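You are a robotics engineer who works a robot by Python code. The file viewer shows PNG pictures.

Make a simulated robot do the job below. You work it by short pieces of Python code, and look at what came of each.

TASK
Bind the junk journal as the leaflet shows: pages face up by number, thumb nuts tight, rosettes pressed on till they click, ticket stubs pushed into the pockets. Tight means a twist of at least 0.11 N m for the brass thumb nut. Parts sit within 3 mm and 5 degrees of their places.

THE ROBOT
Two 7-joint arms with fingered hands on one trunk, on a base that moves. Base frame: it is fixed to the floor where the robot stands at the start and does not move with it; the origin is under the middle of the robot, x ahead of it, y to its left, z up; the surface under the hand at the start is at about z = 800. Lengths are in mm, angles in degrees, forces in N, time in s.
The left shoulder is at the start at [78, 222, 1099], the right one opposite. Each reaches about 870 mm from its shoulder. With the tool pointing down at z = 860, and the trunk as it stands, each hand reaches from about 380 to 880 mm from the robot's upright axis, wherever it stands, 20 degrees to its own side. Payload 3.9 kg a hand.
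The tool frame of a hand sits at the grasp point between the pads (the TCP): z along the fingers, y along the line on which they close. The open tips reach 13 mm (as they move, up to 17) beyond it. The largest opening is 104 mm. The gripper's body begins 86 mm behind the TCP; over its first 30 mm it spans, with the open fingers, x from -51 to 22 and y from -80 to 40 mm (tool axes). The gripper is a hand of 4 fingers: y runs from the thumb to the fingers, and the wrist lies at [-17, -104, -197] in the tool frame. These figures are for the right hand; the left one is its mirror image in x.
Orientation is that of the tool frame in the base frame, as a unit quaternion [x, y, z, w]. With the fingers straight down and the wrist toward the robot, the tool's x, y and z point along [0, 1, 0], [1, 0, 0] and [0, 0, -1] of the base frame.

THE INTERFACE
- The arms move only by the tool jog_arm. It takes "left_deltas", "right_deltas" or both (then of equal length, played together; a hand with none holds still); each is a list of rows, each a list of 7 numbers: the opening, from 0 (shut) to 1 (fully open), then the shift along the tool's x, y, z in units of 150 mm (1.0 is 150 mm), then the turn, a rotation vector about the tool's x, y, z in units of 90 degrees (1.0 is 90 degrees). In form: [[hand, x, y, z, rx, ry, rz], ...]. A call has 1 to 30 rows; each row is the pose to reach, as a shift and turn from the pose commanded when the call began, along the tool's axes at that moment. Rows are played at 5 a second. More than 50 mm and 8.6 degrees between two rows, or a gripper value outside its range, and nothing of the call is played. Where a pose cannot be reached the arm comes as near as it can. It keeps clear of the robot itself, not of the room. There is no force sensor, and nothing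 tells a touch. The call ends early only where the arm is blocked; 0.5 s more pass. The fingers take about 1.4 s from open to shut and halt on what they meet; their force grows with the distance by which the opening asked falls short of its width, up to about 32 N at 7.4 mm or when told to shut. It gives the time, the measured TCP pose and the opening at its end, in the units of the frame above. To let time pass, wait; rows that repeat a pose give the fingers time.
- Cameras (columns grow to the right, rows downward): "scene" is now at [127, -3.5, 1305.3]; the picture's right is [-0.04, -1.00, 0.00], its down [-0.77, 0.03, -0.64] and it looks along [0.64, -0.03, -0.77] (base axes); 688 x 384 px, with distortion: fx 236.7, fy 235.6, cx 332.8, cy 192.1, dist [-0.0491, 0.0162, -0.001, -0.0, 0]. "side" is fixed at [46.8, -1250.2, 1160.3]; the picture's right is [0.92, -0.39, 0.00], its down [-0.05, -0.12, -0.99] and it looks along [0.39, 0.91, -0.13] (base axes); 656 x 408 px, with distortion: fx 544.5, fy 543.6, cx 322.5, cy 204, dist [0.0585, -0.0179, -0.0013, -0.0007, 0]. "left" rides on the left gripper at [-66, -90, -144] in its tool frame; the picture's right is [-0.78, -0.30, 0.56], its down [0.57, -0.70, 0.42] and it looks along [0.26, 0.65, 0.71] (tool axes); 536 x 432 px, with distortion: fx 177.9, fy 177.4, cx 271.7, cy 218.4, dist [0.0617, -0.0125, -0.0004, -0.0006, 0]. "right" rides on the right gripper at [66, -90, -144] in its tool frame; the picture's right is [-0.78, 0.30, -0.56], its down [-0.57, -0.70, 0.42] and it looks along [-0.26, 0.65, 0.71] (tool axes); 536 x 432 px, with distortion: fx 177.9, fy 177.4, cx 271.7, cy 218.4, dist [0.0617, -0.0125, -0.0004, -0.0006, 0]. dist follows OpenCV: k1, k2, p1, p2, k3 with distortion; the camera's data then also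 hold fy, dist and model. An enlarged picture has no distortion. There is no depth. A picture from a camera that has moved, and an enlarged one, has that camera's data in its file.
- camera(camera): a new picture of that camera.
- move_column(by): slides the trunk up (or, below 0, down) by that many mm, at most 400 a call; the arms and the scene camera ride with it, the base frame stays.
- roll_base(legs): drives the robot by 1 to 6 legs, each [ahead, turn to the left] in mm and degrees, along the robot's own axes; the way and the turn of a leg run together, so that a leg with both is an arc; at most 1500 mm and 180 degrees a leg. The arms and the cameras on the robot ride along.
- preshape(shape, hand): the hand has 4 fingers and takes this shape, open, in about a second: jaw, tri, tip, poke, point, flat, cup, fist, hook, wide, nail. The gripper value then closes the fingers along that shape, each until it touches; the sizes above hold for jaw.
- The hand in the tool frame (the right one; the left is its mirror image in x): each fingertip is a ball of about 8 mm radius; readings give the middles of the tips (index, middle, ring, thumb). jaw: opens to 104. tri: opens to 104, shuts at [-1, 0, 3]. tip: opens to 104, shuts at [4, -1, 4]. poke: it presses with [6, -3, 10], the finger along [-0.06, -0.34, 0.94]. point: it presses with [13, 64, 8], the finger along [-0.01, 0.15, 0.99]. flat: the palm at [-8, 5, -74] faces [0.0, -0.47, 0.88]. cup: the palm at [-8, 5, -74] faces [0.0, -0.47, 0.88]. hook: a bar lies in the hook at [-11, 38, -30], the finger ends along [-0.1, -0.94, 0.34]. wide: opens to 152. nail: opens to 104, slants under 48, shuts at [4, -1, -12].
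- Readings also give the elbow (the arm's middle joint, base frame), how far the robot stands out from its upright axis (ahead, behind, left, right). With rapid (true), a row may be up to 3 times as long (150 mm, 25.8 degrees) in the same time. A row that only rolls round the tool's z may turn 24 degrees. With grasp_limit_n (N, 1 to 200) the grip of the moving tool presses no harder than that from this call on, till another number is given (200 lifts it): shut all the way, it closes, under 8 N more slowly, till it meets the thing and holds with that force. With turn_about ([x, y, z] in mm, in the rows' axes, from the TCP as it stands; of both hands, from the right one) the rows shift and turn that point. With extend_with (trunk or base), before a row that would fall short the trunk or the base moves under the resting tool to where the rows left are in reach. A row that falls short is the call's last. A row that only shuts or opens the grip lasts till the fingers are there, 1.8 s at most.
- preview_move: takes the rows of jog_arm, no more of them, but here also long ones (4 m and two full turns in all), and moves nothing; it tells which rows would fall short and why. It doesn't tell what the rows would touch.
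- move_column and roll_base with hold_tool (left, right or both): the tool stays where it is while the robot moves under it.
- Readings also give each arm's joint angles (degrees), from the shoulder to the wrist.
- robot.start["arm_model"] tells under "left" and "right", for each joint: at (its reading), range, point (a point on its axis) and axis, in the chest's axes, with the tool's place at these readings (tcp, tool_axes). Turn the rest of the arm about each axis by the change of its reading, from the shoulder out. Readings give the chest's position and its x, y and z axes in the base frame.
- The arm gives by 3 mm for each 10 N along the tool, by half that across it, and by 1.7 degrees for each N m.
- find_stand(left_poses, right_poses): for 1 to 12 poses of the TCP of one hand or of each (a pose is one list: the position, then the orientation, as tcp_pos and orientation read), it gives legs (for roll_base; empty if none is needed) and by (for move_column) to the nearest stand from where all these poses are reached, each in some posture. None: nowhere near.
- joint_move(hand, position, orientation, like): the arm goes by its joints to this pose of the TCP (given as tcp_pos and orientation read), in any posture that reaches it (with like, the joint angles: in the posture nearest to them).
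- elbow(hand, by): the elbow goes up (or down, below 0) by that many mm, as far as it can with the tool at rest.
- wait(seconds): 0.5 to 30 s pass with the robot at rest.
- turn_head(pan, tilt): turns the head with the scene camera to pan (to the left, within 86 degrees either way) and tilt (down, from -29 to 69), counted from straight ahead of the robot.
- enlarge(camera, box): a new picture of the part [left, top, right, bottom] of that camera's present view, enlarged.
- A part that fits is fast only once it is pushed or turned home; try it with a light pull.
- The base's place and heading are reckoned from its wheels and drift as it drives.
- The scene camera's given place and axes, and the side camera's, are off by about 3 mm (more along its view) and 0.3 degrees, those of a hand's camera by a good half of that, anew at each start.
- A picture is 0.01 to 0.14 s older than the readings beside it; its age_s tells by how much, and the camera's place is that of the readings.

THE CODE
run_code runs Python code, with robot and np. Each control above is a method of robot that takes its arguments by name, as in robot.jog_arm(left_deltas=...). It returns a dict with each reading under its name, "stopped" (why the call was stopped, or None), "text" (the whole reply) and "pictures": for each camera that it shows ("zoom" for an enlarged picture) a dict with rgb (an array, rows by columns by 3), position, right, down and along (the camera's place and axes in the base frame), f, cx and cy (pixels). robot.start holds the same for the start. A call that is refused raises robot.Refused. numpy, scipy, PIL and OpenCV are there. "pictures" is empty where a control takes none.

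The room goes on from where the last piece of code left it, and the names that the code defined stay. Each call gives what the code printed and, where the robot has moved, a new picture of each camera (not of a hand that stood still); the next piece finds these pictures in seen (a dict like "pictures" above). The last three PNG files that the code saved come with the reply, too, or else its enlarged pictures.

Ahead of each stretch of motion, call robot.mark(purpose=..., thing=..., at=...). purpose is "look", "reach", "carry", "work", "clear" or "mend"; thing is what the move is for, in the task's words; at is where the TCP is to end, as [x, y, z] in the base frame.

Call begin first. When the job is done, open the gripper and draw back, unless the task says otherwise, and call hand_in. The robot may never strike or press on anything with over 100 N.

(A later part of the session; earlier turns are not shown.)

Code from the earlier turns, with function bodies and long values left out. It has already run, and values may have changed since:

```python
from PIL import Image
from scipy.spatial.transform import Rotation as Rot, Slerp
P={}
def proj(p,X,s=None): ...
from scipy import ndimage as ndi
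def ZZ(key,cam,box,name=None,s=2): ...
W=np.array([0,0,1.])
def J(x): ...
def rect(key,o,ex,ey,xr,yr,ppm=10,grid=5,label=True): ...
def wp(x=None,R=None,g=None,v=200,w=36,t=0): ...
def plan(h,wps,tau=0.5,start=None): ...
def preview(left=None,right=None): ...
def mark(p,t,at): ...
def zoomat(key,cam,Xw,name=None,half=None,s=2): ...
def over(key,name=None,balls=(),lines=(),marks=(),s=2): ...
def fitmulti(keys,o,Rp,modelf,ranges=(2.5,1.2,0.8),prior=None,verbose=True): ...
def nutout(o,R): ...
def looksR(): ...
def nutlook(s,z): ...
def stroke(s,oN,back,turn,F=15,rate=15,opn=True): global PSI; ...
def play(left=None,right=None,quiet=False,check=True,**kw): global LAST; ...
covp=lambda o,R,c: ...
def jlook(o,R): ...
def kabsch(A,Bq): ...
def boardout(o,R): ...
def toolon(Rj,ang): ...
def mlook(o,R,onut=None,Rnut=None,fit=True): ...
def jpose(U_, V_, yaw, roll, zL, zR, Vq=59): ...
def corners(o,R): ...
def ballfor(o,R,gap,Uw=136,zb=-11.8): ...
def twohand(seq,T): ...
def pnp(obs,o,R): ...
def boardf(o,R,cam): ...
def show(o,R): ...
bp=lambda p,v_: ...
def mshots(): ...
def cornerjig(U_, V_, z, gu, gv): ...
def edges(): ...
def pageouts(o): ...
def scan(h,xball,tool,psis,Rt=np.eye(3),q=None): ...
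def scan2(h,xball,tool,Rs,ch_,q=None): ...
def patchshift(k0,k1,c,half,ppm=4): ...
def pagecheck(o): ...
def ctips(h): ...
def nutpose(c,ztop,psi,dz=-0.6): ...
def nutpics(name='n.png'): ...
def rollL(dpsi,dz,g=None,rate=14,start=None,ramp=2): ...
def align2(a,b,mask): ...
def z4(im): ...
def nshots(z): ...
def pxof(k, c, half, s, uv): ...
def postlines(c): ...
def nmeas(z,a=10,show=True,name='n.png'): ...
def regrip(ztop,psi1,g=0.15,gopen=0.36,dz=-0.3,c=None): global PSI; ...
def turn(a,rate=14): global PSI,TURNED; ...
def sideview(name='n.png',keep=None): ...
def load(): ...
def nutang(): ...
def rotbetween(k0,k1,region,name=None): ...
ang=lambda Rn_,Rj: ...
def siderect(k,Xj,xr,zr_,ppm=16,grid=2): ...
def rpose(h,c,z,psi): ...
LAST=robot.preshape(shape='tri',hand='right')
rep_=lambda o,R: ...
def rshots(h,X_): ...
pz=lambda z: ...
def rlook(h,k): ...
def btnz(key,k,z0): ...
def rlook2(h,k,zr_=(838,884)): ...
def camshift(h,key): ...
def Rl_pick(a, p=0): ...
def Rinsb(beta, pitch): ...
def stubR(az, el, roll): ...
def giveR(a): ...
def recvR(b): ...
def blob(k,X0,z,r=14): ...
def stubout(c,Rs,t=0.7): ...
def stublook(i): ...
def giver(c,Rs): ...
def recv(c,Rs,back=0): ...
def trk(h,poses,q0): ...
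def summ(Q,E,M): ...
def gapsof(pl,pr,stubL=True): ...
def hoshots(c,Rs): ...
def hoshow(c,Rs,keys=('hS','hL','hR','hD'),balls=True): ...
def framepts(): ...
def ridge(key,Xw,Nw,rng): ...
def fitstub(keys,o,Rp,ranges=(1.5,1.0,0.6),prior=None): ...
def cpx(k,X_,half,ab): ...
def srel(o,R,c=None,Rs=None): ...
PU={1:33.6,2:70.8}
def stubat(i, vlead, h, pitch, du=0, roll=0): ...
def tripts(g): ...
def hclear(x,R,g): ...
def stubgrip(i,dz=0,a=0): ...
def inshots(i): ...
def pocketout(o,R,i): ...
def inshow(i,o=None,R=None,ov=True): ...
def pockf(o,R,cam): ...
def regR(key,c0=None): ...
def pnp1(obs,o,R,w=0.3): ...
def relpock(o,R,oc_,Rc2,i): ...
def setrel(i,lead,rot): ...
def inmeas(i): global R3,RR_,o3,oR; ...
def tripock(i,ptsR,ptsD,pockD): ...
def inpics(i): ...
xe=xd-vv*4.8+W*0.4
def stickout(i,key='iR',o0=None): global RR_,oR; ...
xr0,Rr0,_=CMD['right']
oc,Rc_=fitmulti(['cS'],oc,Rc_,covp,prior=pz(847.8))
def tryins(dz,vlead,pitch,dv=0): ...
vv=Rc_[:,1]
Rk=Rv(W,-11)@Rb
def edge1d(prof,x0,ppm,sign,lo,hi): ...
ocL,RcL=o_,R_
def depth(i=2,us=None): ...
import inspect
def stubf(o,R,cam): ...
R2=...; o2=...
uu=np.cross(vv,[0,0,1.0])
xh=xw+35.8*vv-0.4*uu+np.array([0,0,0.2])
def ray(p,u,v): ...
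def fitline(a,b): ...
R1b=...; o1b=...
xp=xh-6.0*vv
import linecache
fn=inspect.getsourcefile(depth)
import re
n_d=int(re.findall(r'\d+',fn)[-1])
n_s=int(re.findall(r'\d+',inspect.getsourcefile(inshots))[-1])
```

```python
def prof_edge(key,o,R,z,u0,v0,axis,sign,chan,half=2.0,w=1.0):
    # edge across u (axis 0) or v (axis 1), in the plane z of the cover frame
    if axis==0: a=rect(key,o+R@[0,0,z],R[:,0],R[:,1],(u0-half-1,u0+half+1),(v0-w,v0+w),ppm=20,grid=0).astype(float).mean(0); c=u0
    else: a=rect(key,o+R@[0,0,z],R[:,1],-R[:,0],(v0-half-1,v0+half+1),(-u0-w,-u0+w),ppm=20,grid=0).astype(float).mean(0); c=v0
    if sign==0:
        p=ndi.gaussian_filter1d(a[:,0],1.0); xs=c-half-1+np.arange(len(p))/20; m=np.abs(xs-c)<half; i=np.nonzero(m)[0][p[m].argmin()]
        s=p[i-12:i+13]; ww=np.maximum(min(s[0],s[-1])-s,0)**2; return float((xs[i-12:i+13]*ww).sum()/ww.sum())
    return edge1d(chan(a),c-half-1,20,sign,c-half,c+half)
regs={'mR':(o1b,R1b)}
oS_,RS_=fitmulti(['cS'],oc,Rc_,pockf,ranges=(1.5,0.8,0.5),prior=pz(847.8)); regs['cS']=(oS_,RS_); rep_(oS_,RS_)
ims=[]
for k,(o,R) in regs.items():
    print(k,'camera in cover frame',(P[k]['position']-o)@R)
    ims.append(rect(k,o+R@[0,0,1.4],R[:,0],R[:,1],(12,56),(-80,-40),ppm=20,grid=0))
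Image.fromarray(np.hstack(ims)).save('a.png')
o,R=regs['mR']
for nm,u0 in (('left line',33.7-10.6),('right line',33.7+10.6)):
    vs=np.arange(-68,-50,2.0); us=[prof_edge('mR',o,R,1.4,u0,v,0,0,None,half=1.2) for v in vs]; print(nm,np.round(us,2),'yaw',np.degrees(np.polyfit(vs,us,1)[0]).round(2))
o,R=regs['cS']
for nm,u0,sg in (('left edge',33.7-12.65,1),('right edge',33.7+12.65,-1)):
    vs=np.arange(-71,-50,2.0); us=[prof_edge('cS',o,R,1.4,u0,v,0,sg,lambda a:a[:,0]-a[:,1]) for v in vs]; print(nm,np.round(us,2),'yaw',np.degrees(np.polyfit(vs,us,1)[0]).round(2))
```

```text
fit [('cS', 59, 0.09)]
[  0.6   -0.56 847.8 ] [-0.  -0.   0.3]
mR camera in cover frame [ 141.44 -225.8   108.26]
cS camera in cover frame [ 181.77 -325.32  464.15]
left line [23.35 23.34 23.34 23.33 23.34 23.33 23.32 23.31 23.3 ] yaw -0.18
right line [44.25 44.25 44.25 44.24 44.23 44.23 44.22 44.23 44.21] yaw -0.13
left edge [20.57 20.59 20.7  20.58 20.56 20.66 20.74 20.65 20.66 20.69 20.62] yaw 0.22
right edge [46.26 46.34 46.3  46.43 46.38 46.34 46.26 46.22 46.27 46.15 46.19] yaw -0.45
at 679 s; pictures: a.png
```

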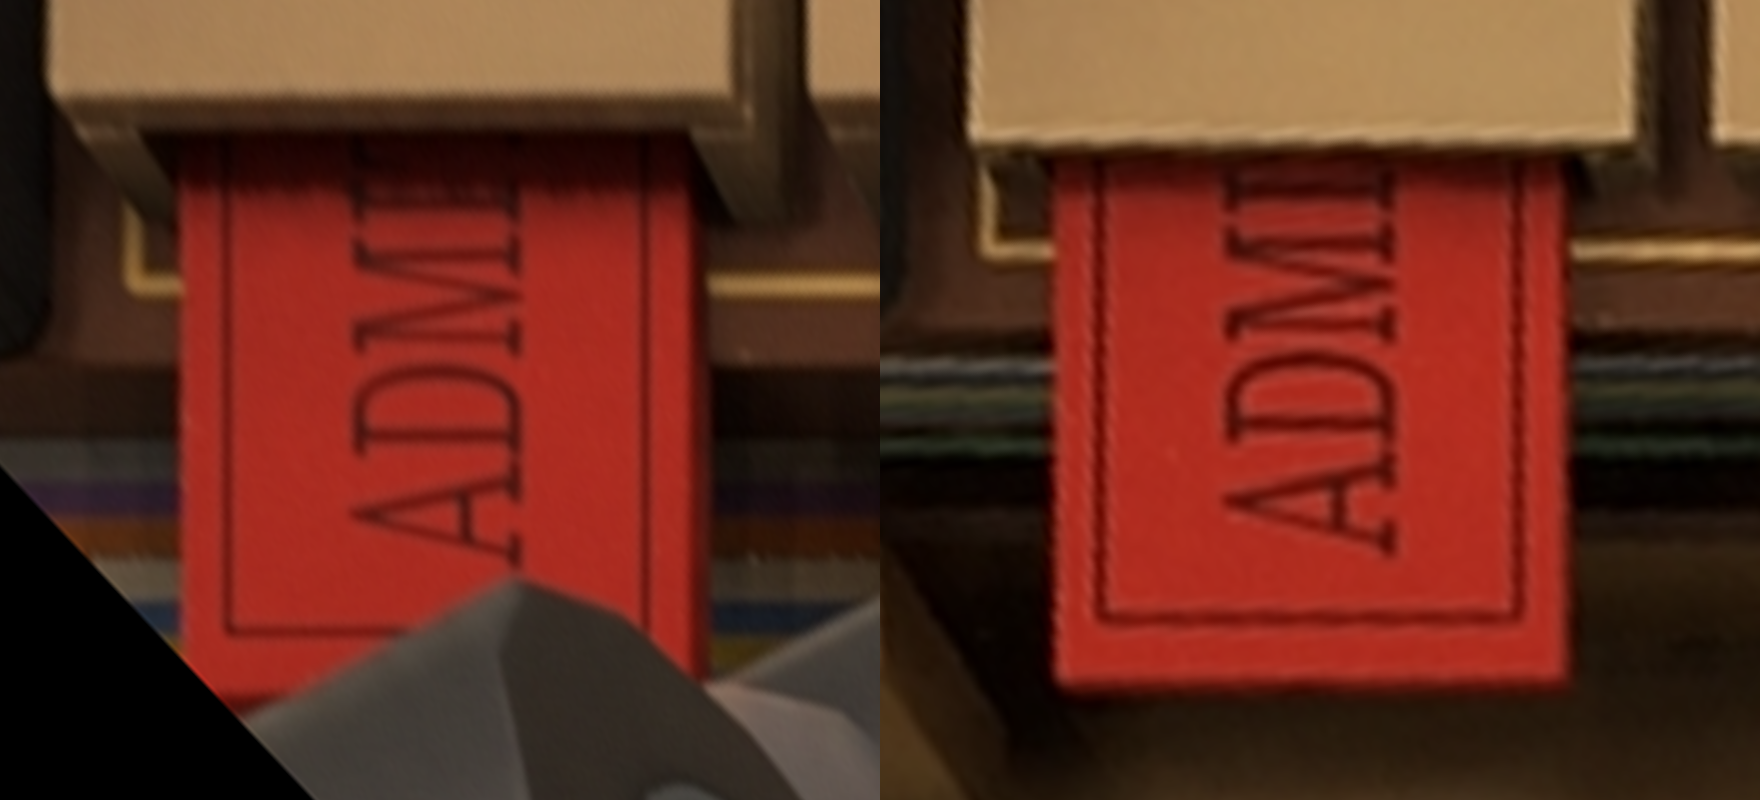

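```python
zoomat('qL2','left',[oc+Rc_@[10,-80,2],oc+Rc_@[90,-80,2],oc+Rc_@[10,-10,2],oc+Rc_@[90,-10,2]])
for k in ('qL','qL2'):
    o,R=fitmulti([k],ocL,RcL,pockf,ranges=(1.5,0.8,0.5),prior=pz(847.8)); regs[k]=(o,R); rep_(o,R)
ims=[]
for k in ('qL','qL2'):
    o,R=regs[k]; cam=(P[k]['position']-o)@R; print(k,cam)
    ims.append(rect(k,o+R@[0,0,1.4],R[:,0],R[:,1],(12,92),(-80,-10),ppm=12,grid=0))
    for nm,u0,vs in (('stub1 right line',44.2,np.arange(-68,-52,2.0)),('stub2 left line',60.4,np.arange(-59,-52,1.0)),('stub2 right line',81.3,np.arange(-59,-52,1.0))):
        us=[prof_edge(k,o,R,1.4,u0,v,0,0,None,half=1.5) for v in vs]; print(nm,np.round(us,2),'k',round((cam[0]-u0)/cam[2],2))
for k in ('mR','qL','cS'):
    o,R=regs[k]
    print(k,'roof edges',[round(np.median([prof_edge(k,o,R,3.6,u0,v,0,sg,lambda a:a[:,1],half=1.0) for v in np.arange(-44,-17,3.0)]),2) for u0,sg in ((17,1),(50.4,-1),(54.1,1),(87.5,-1))])
Image.fromarray(np.hstack(ims)).save('a.png')
```

```text
fit [('qL', 67, 0.05)]
[  0.85  -1.17 847.8 ] [0.69 0.12 1.53]
 fit [('qL2', 65, 0.05)]
[  0.3    0.46 847.8 ] [0.92 0.16 1.37]
qL [-205.48  186.06  289.61]
stub1 right line [43.8  43.78 43.75 43.72 43.68 43.65 43.62 43.59] k -0.86
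stub2 left line [60.14 60.14 60.11 60.09 60.07 60.03 60.  ] k -0.92
stub2 right line [81.32 81.32 81.28 81.24 81.22 81.19 81.18] k -0.99
qL2 [-204.93  187.73  287.81]
stub1 right line [43.9  43.84 43.83 43.81 43.74 43.72 43.7  43.66] k -0.87
stub2 left line [61.23 61.19 61.17 61.12 61.08 61.06 61.01] k -0.92
stub2 right line [82.47 82.41 82.4  82.38 82.33 82.29 82.25] k -0.99
mR roof edges [np.float64(16.99), np.float64(50.34), np.float64(54.17), np.float64(87.51)]
qL roof edges [np.float64(16.99), np.float64(50.36), np.float64(54.3), np.float64(87.47)]
cS roof edges [np.float64(17.22), np.float64(50.29), np.float64(54.21), np.float64(87.35)]
at 679 s; pictures: a.png
```

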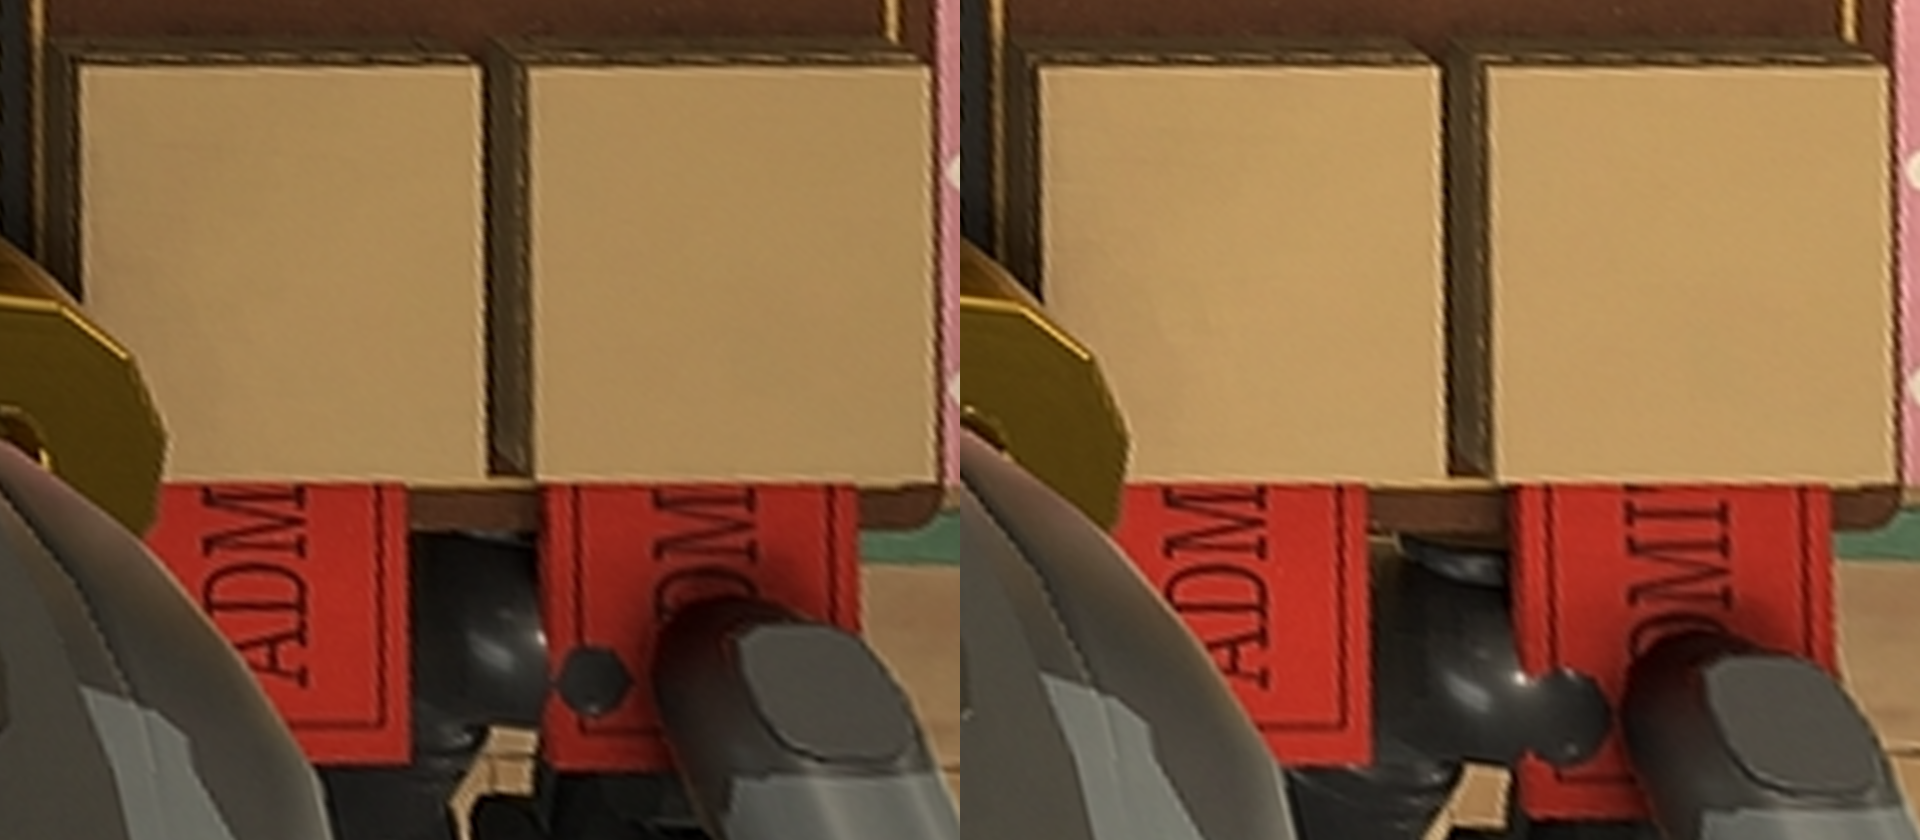

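```python
for d in (34,40,44):
    pl=plan('right',[wp(xp-d*vv+[0,0,0.2],Rk,0.0,v=30)])
    preview(right=pl); print(summ(*trk('right',pl,LAST['right_joint angles'])))
```

```text
9 rows: every row is in reach
right fingertips at the last pose, as now bent (base frame): [[304.0, 55.0, 842.0], [307.0, 73.0, 842.0], [246.0, 101.0, 861.0], [306.0, 62.0, 854.0]]
err 0.0 marg 23 minq6 87 maxstep 2 end [114, 6, -100, 111, -114, 87, 141]
10 rows: every row is in reach
right fingertips at the last pose, as now bent (base frame): [[298.0, 56.0, 842.0], [301.0, 74.0, 842.0], [240.0, 102.0, 861.0], [300.0, 63.0, 854.0]]
err 0.0 marg 23 minq6 87 maxstep 2 end [115, 5, -100, 111, -113, 87, 142]
10 rows: right hand would fall short: row 10 (row 10: the arm would meet the robot's body; short by 4.0 mm and 0.0 degrees; the last pose is in reach with the trunk moved by 100.0 mm; with extend_with the robot looks for a place from which the rows are in reach)
right fingertips at the last pose, as now bent (base frame): [[294.0, 57.0, 842.0], [297.0, 75.0, 841.0], [236.0, 102.0, 861.0], [296.0, 64.0, 854.0]]
err 0.0 marg 23 minq6 87 maxstep 2 end [115, 4, -99, 112, -113, 87, 143]
at 679 s; pictures: scene, side
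```

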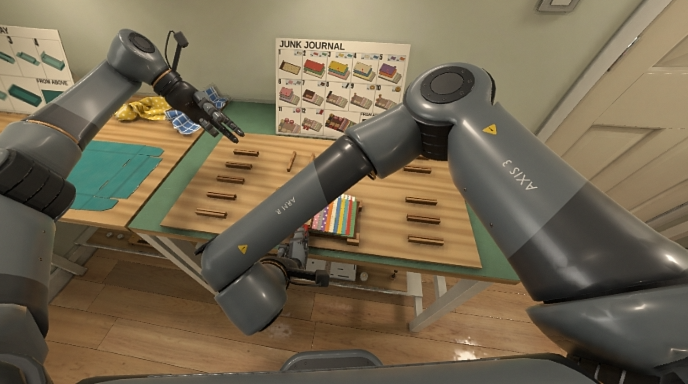

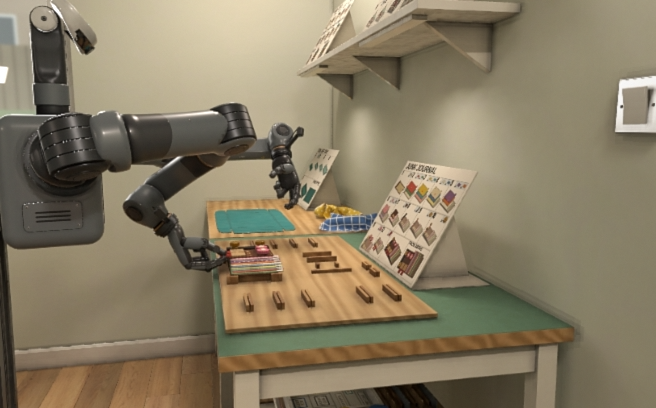

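```python
xw2=xp-38.5*vv+np.array([0,0,0.2])
mark('mend','second ticket stub',xw2)
play(right=plan('right',[wp(xw2,Rk,0.0,v=35)]))
inpics(2)
zoomat('mD','side',[oc+Rc_@[PU[2],-105,0],oc+Rc_@[PU[2],-10,0]])
o2,R2=fitmulti(['mD'],o2,R2,pockf,ranges=(2.0,1.2,0.6),prior=lambda o_,R_: np.r_[Rot.from_matrix(R2.T@R_).as_rotvec()[:2]*1000,Rot.from_matrix(R2.T@R_).as_rotvec()[2]*50,(o_-o2)@P['mD']['along']*3]); rep_(o2,R2)
c2=o2+R2@[PU[2],-48.2-10-28,0.7]
b=over('mD',None,lines=pocketout(o2,R2,2)+stubout(c2,R2)+stubout(c2,R2,-0.7),s=4)
u,v=proj(P['mD'],c2+R2@[0,15,0],4); Image.fromarray(b[int(v)-300:int(v)+300,max(0,int(u)-700):int(u)+700]).save('b.png')
```

```text
right J [  73.8  -106.32  847.7 ] err [ 0.42  1.14 -0.64] rot [ 0.34 -0.29 -0.16] gap 0.9 q [ 101.    7.  -95.  112. -124.   98.  136.]
t 680.9 chest [-60.4, 0.1, 1103.6] stopped None
[[6.9, 6.4, 3.0], [-11.6, 6.3, 2.8], [-29.7, -5.0, -63.3], [0.5, -6.1, 1.9]]
 fit [('mD', 71, 0.07)]
[ -0.13   0.75 847.81] [-0.02  0.    0.82]
at 681 s; pictures: scene, right, side, a.png, b.png
```

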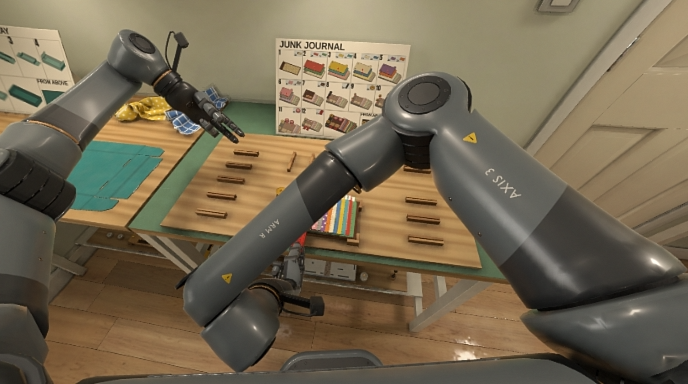

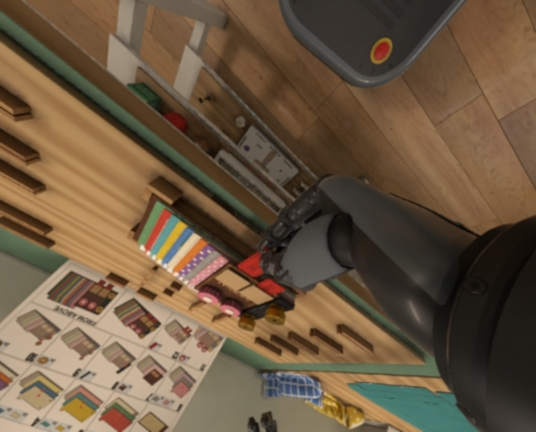

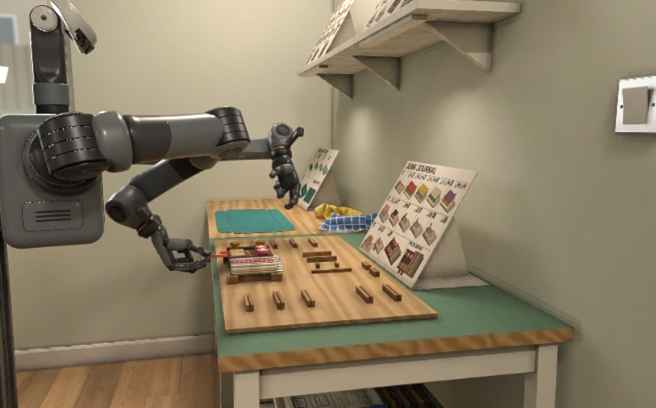

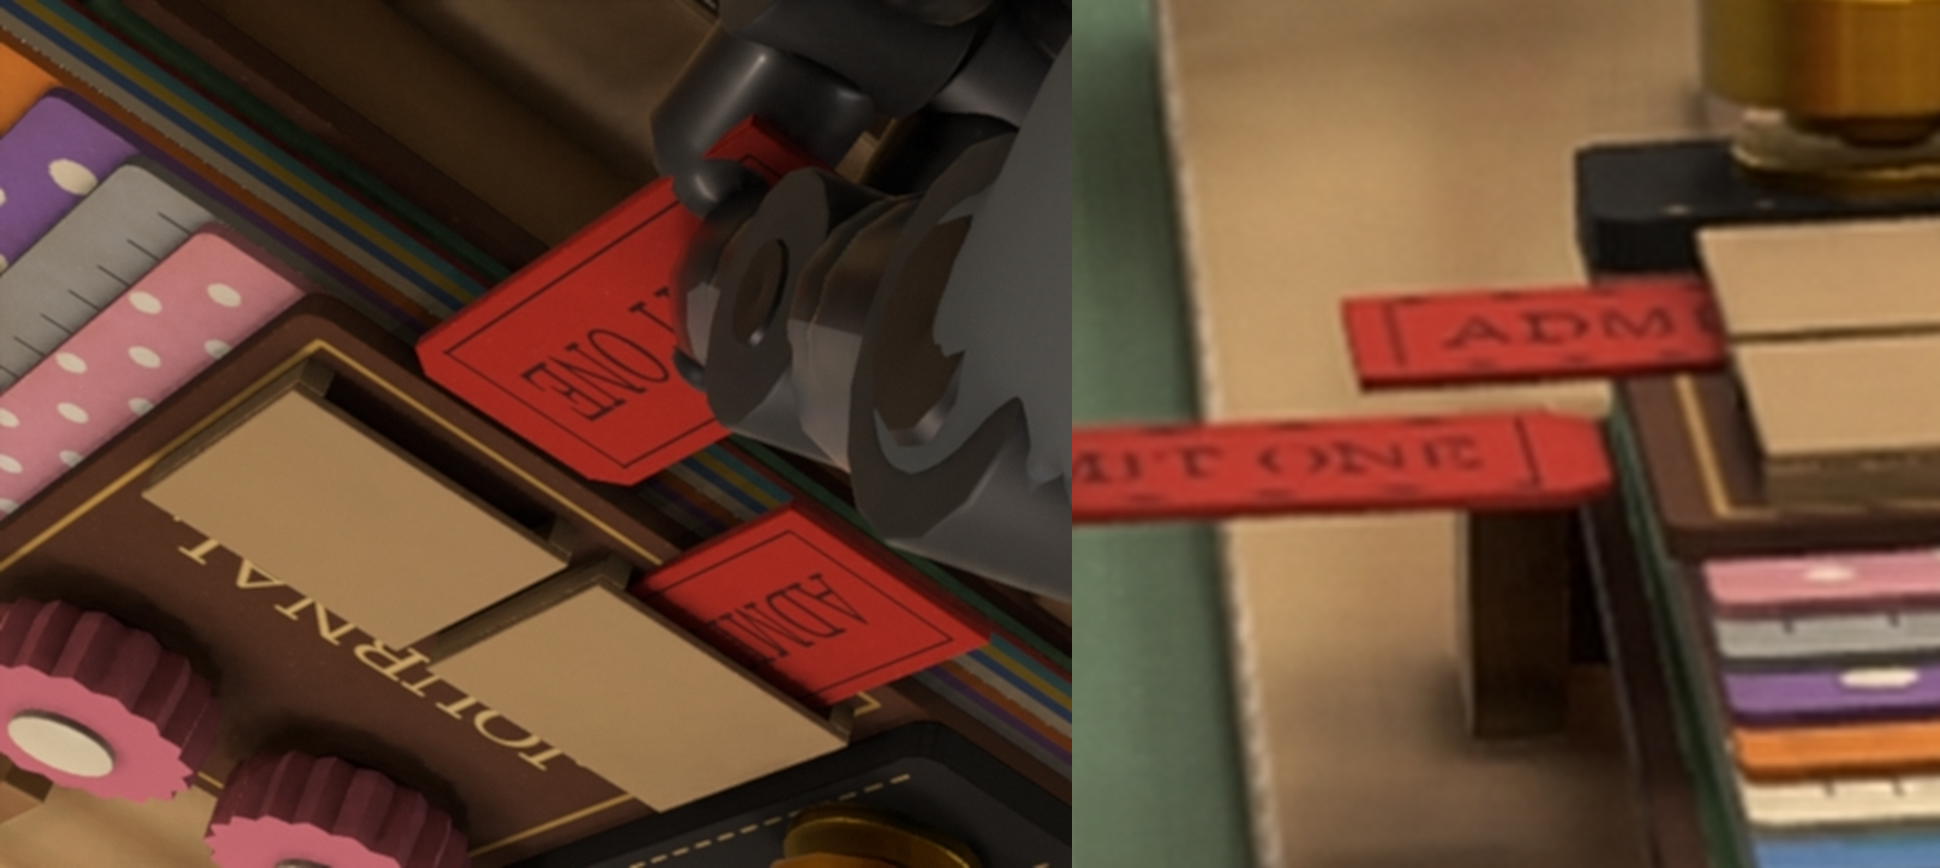

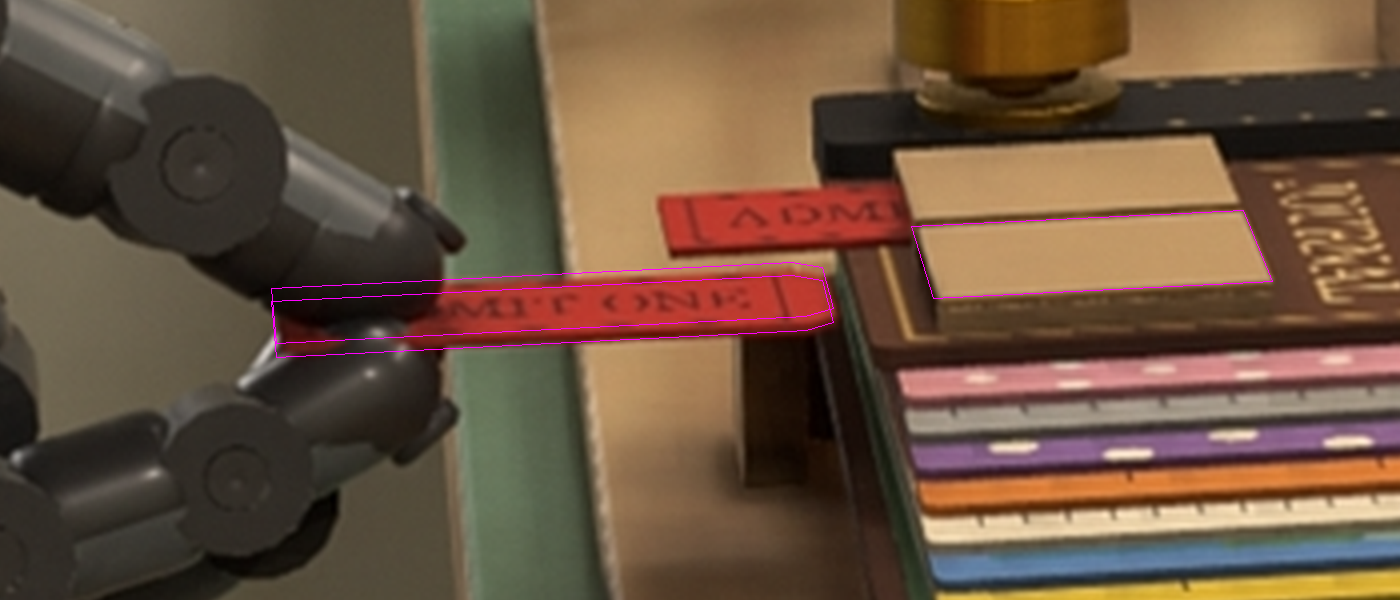

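```python
zoomat('wR','right',[oc+Rc_@[PU[2]+a,b,2] for a in(-30,20) for b in (-75,-20)])
zoomat('wL','left',[oc+Rc_@[10,-90,2],oc+Rc_@[90,-90,2],oc+Rc_@[10,-10,2],oc+Rc_@[90,-10,2]])
def regP(k,o,R,hint=None):
    p=P[k]
    if hint is not None: o=o+hint
    for it in range(2):
        o0_,R0_=o,R
        o,R=fitmulti([k],o,R,pockf,ranges=(2.5,1.5,0.8,0.5),prior=lambda o_,R_: np.r_[R_[:2,2]*300,(o_-o0_)@p['along']*0.02])
    return o,R
regs['wR']=regP('wR',o1b,R1b,hint=None); rep_(*regs['wR'])
regs['wL']=regP('wL',*regs['qL2']); rep_(*regs['wL'])
ims=[rect(k,regs[k][0]+regs[k][1]@[0,0,1.05],regs[k][1][:,0],regs[k][1][:,1],(12,92),(-100,-10),ppm=11,grid=0) for k in ('wR','wL')]
Image.fromarray(np.hstack(ims)).save('a.png')
def twoview(ka,kb,u0,vs,z=1.05):
    out=[]
    for k in (ka,kb):
        o,R=regs[k]; cam=(P[k]['position']-o)@R
        us=np.array([prof_edge(k,o,R,z,u0,v,0,0,None,half=1.6) for v in vs]); out.append((us,(cam[0]-u0)/(cam[2]-z)))
    (a,ka_),(b,kb_)=out; dz=(b-a)/(ka_-kb_); u=a+ka_*dz
    print('u',np.round(u,2),'z',np.round(z+dz,2))
twoview('wR','wL',44.1,np.arange(-68,-52,3.0))
twoview('wR','wL',60.35,np.arange(-76,-65,2.0)); twoview('wR','wL',81.25,np.arange(-86,-65,4.0))
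```

```text
fit [('wR', 69, 0.04)]
 fit [('wR', 69, 0.04)]
[  0.82  -0.48 845.45] [-0.02  0.    0.84]
 fit [('wL', 59, 0.05)]
 fit [('wL', 60, 0.05)]
[  1.85  -0.85 845.38] [ 0.   -0.    0.91]
u [43.8  43.8  43.79 43.79 43.77 43.76] z [0.88 0.89 0.87 0.87 0.86 0.85]
u [59.27 59.23 59.21 59.19 59.19 59.16] z [0.68 0.63 0.58 0.55 0.52 0.48]
u [80.41 80.37 80.34 80.3  80.26 80.23] z [1.12 1.03 0.96 0.88 0.81 0.73]
at 681 s; pictures: a.png
```

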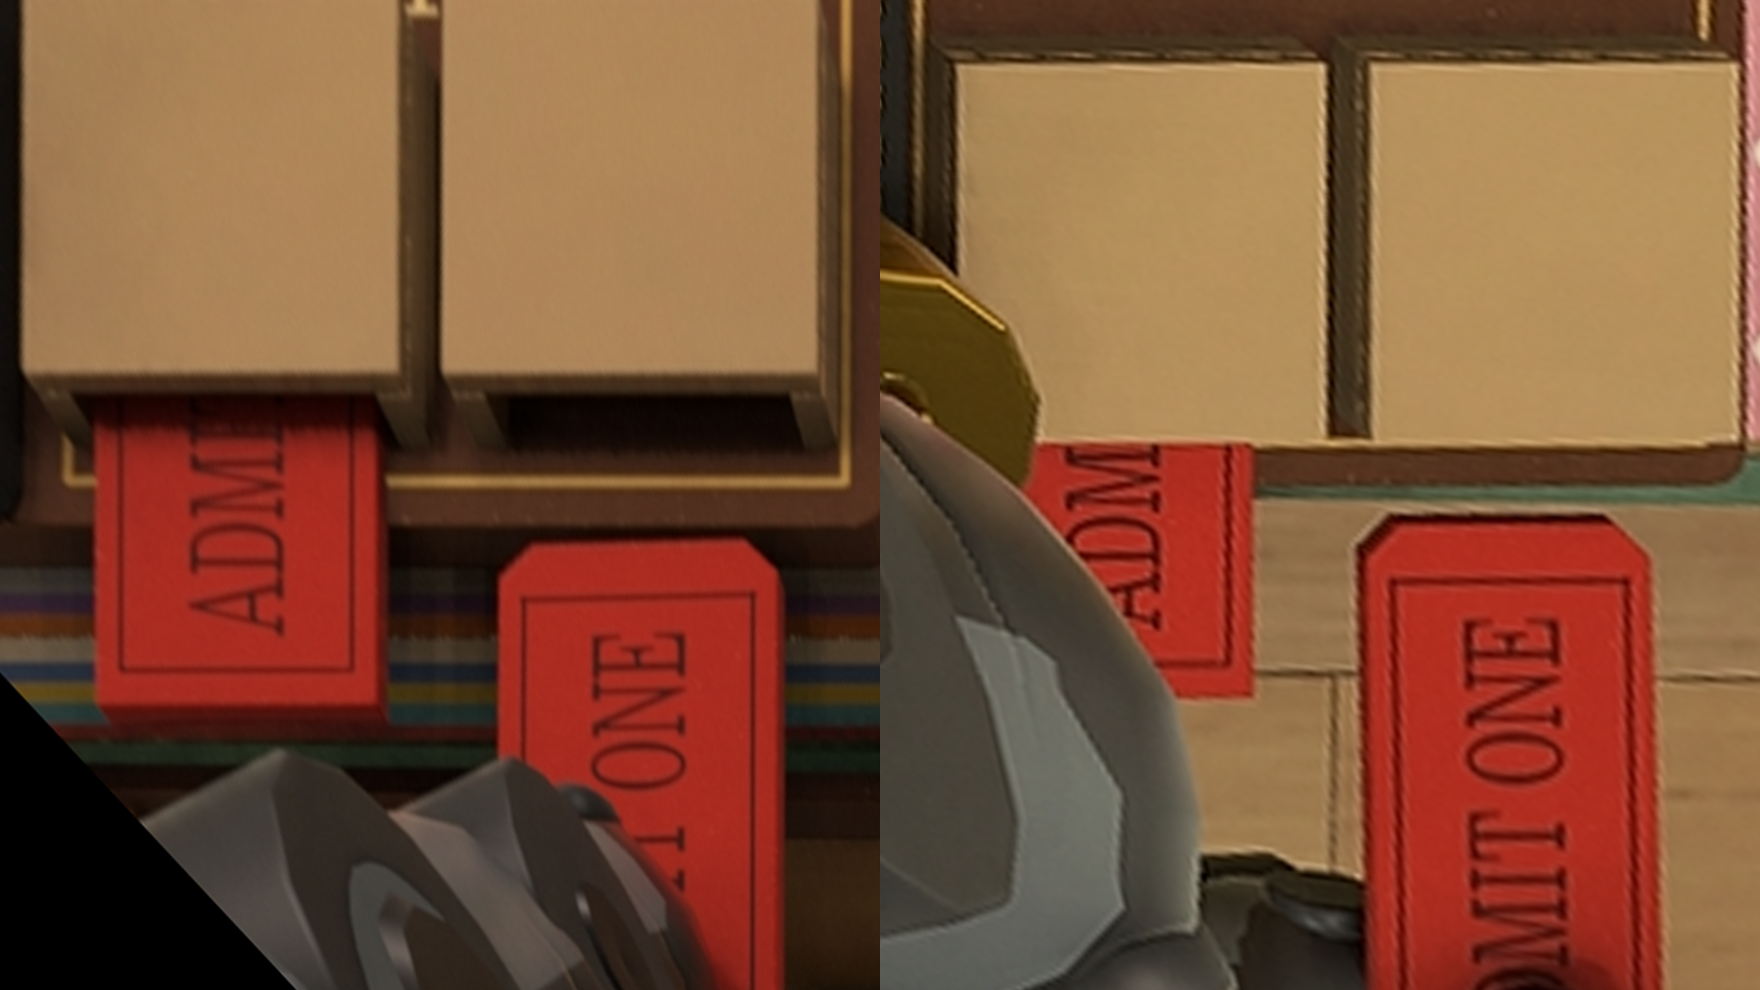

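```python
xA=xw2+2.0*vv+0.9*W+0.7*uu; xB=xw2+16*vv+0.8*W+0.7*uu
xH=xh-1.8*vv+0.2*W+0.1*uu
mark('work','second ticket stub',xH)
play(right=plan('right',[wp(xA,Rk,0.0,v=8),wp(xB,v=18)],tau=0.2))
def both():
    zoomat('wR','right',[oc+Rc_@[PU[2]+a,b,2] for a in(-30,20) for b in (-75,-20)])
    zoomat('wL','left',[oc+Rc_@[10,-90,2],oc+Rc_@[90,-90,2],oc+Rc_@[10,-10,2],oc+Rc_@[90,-10,2]])
    for k in ('wR','wL'): regs[k]=regP(k,*regs[k]); rep_(*regs[k])
    ims=[rect(k,regs[k][0]+regs[k][1]@[0,0,1.05],regs[k][1][:,0],regs[k][1][:,1],(12,92),(-100,-10),ppm=11,grid=0) for k in ('wR','wL')]
    Image.fromarray(np.hstack(ims)).save('b.png')
inpics(2); both(); twoview('wR','wL',60.35,np.arange(-62,-53,2.0)); twoview('wR','wL',81.25,np.arange(-70,-53,4.0))
```

```text
right J [ 74.43 -91.44 849.9 ] err [0.34 0.02 0.76] rot [ 0.45 -0.27 -0.04] gap 0.9 q [ 101.    9.  -95.  112. -125.   97.  134.]
t 682.6 chest [-60.3, 0.0, 1103.6] stopped None
[[6.9, 6.4, 3.0], [-11.6, 6.3, 2.8], [-29.7, -5.0, -63.3], [0.5, -6.1, 1.9]]
 fit [('wR', 45, 0.05)]
 fit [('wR', 43, 0.04)]
[  1.39  -3.26 847.14] [-0.   -0.    1.21]
 fit [('wL', 68, 0.07)]
 fit [('wL', 67, 0.07)]
[  2.66  -1.73 844.34] [ 0.01 -0.01  1.03]
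code314:7: RuntimeWarning: invalid value encountered in scalar divide
  s=p[i-12:i+13]; ww=np.maximum(min(s[0],s[-1])-s,0)**2; return float((xs[i-12:i+13]*ww).sum()/ww.sum())
u [59.34   nan 59.49 59.47 59.47] z [2.45  nan 2.16 2.11 2.09]
u [82.97 82.88 82.88   nan 82.71] z [0.34 0.35 0.22  nan 0.18]
at 683 s; pictures: scene, right, side, a.png, b.png
```

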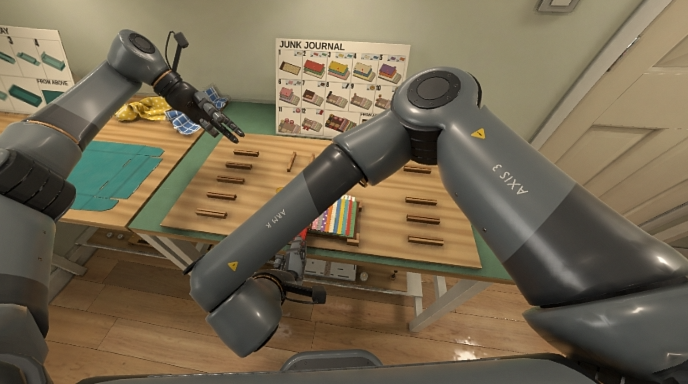

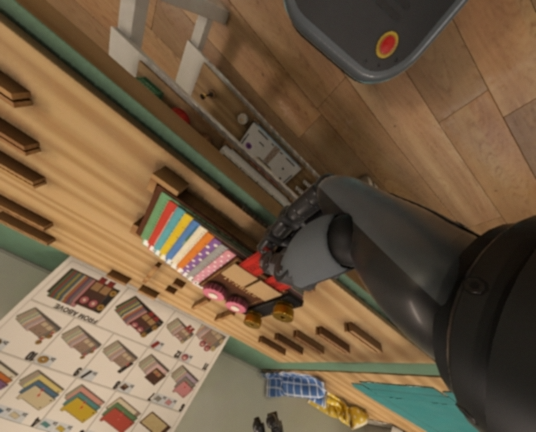

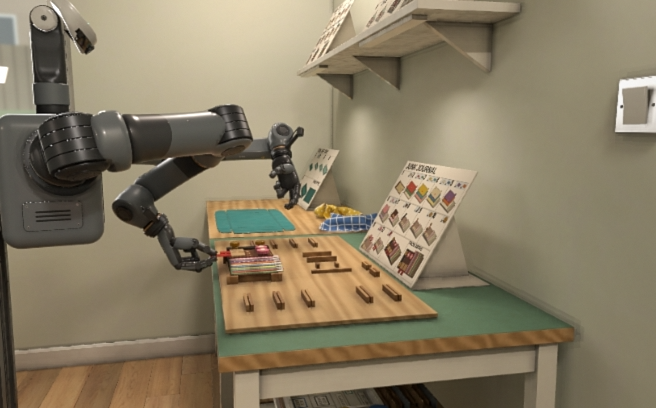

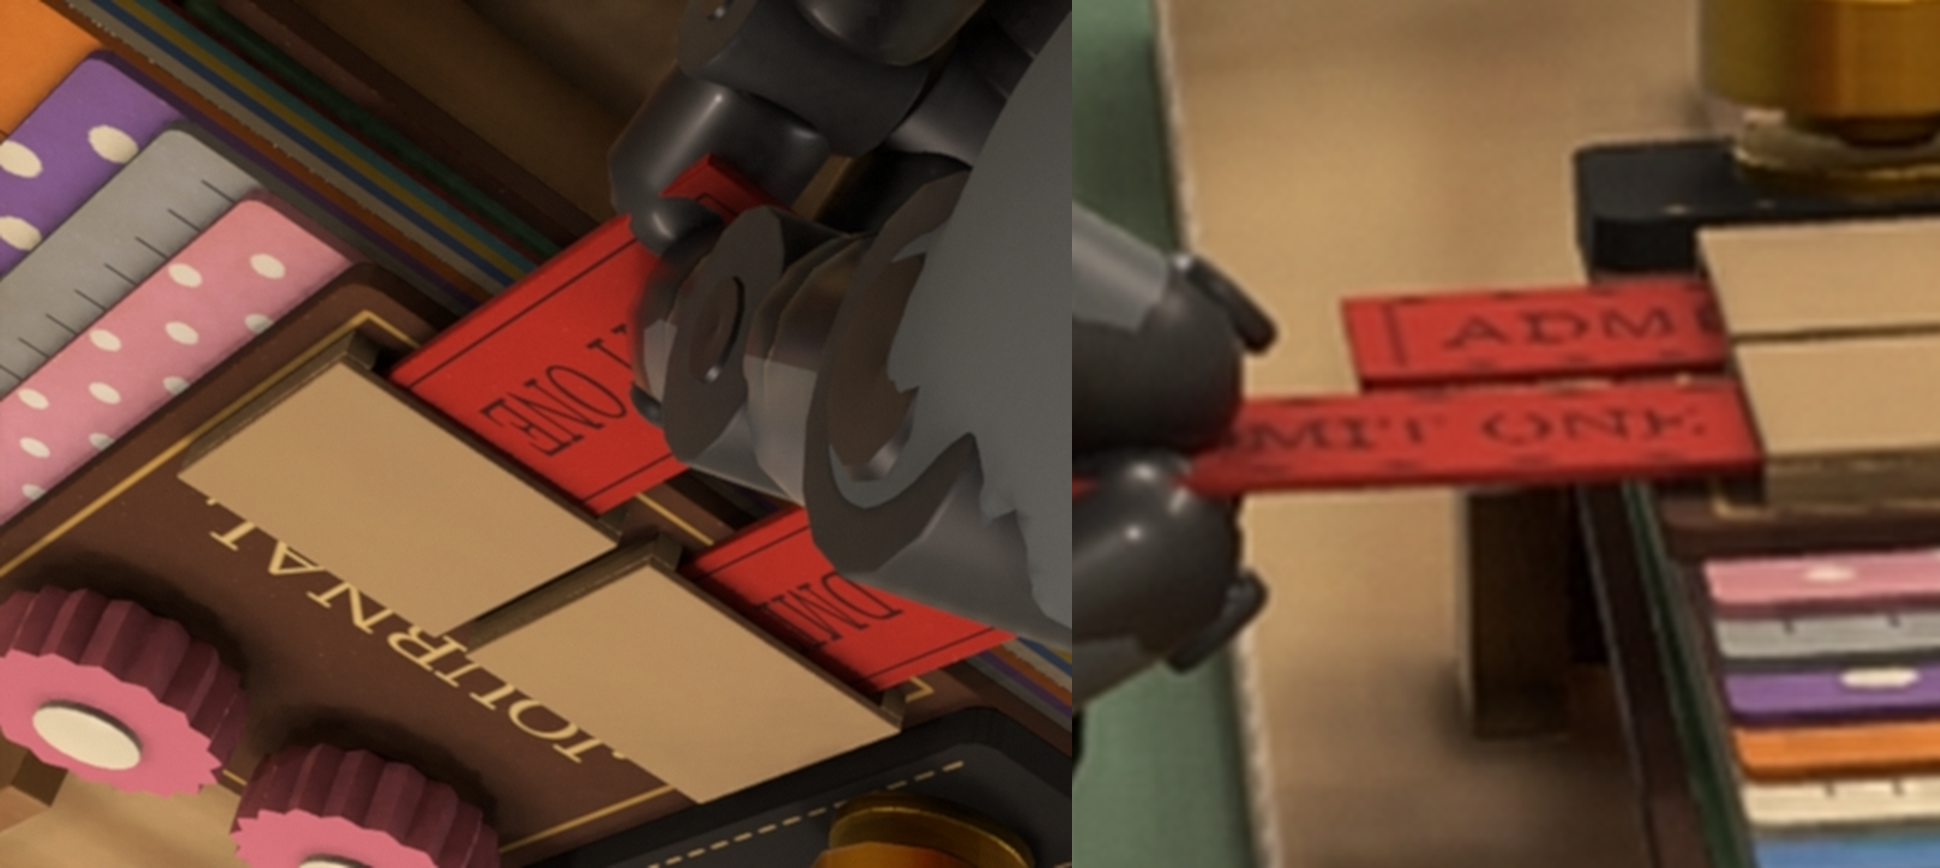

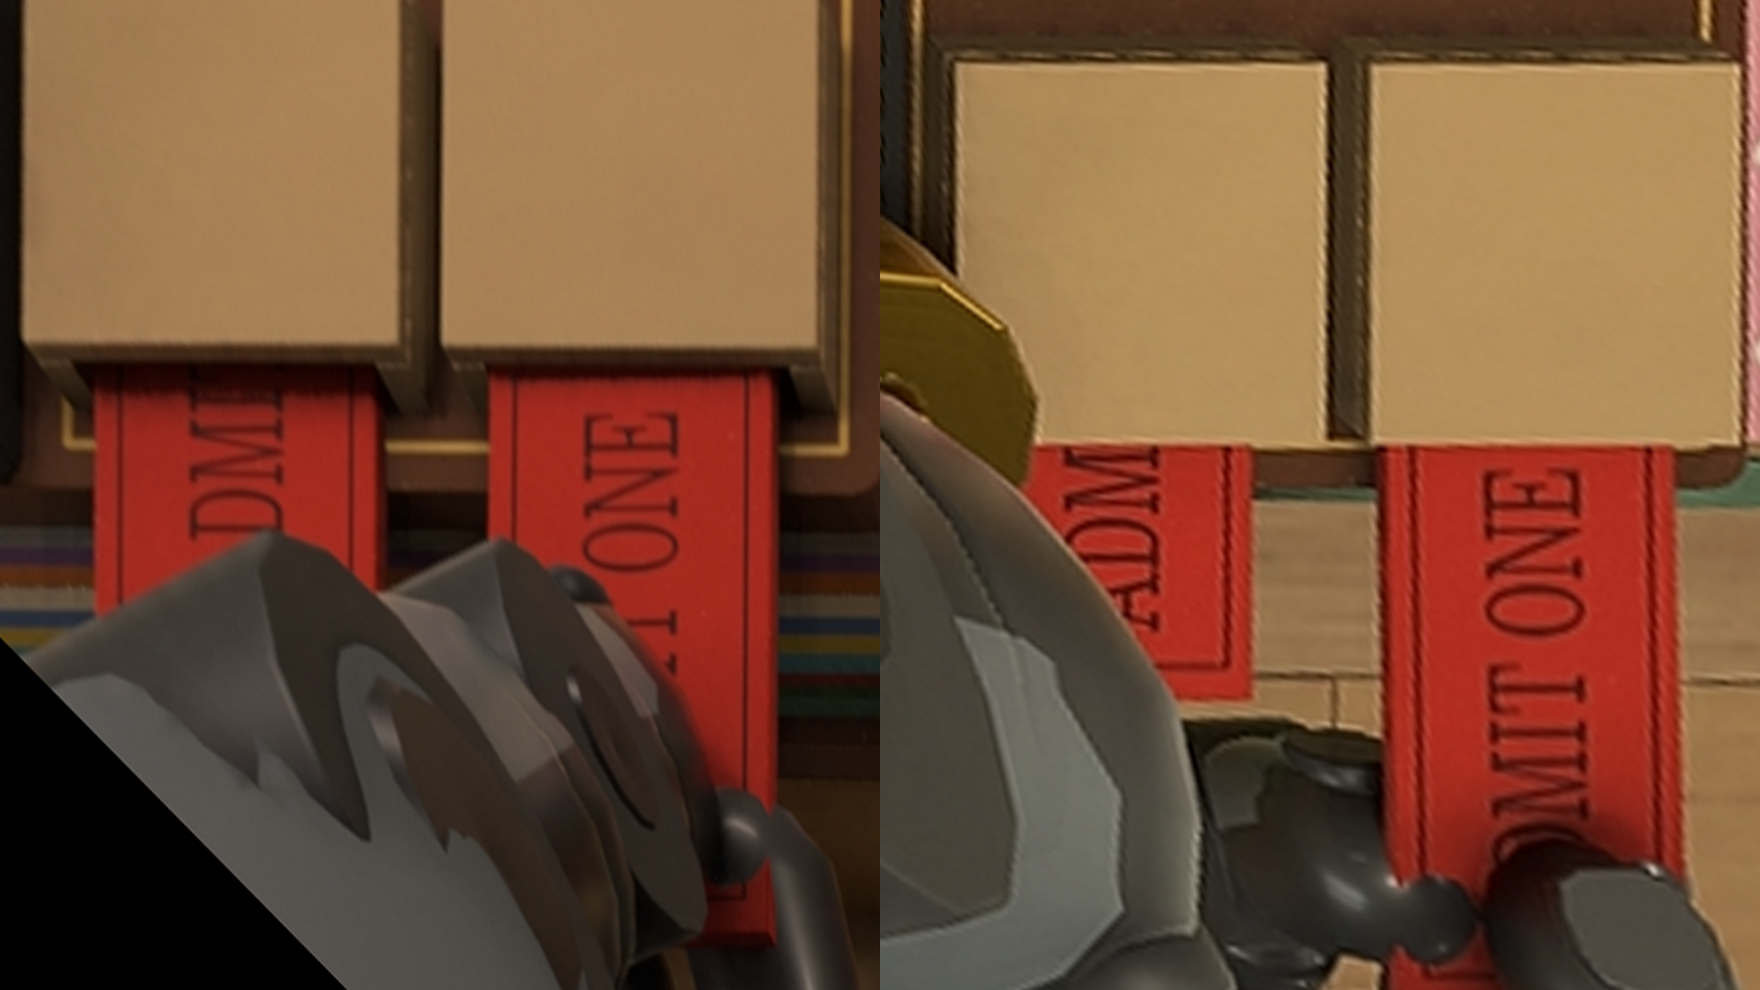

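```python
xH=xh-1.8*vv+0.1*W+0.9*uu
play(right=plan('right',[wp(xB+8*vv-0.7*W+0.2*uu,v=20),wp(xH-4*vv,v=20),wp(xH,v=10)],tau=0.25))
inpics(2); depth(2); both()
```

```text
right J [ 74.45 -64.87 848.  ] err [ 0.18 -0.1  -0.23] rot [ 0.39 -0.24 -0.22] gap 0.9 q [ 101.   13.  -96.  111. -126.   94.  132.]
t 684.6 chest [-60.4, 0.0, 1103.6] stopped None
[[6.9, 6.4, 3.0], [-11.6, 6.3, 2.8], [-29.7, -5.0, -63.3], [0.5, -6.1, 1.9]]
mouth -47.76 back -13.85 end -72.97  out 25.10
 fit [('wR', 58, 0.04)]
 fit [('wR', 60, 0.04)]
[ -0.19   0.06 845.94] [-0.01  0.01  1.28]
 fit [('wL', 67, 0.08)]
 fit [('wL', 67, 0.08)]
[  2.94  -1.7  844.18] [ 0.01 -0.02  1.42]
at 685 s; pictures: scene, right, side, a.png, b.png
```

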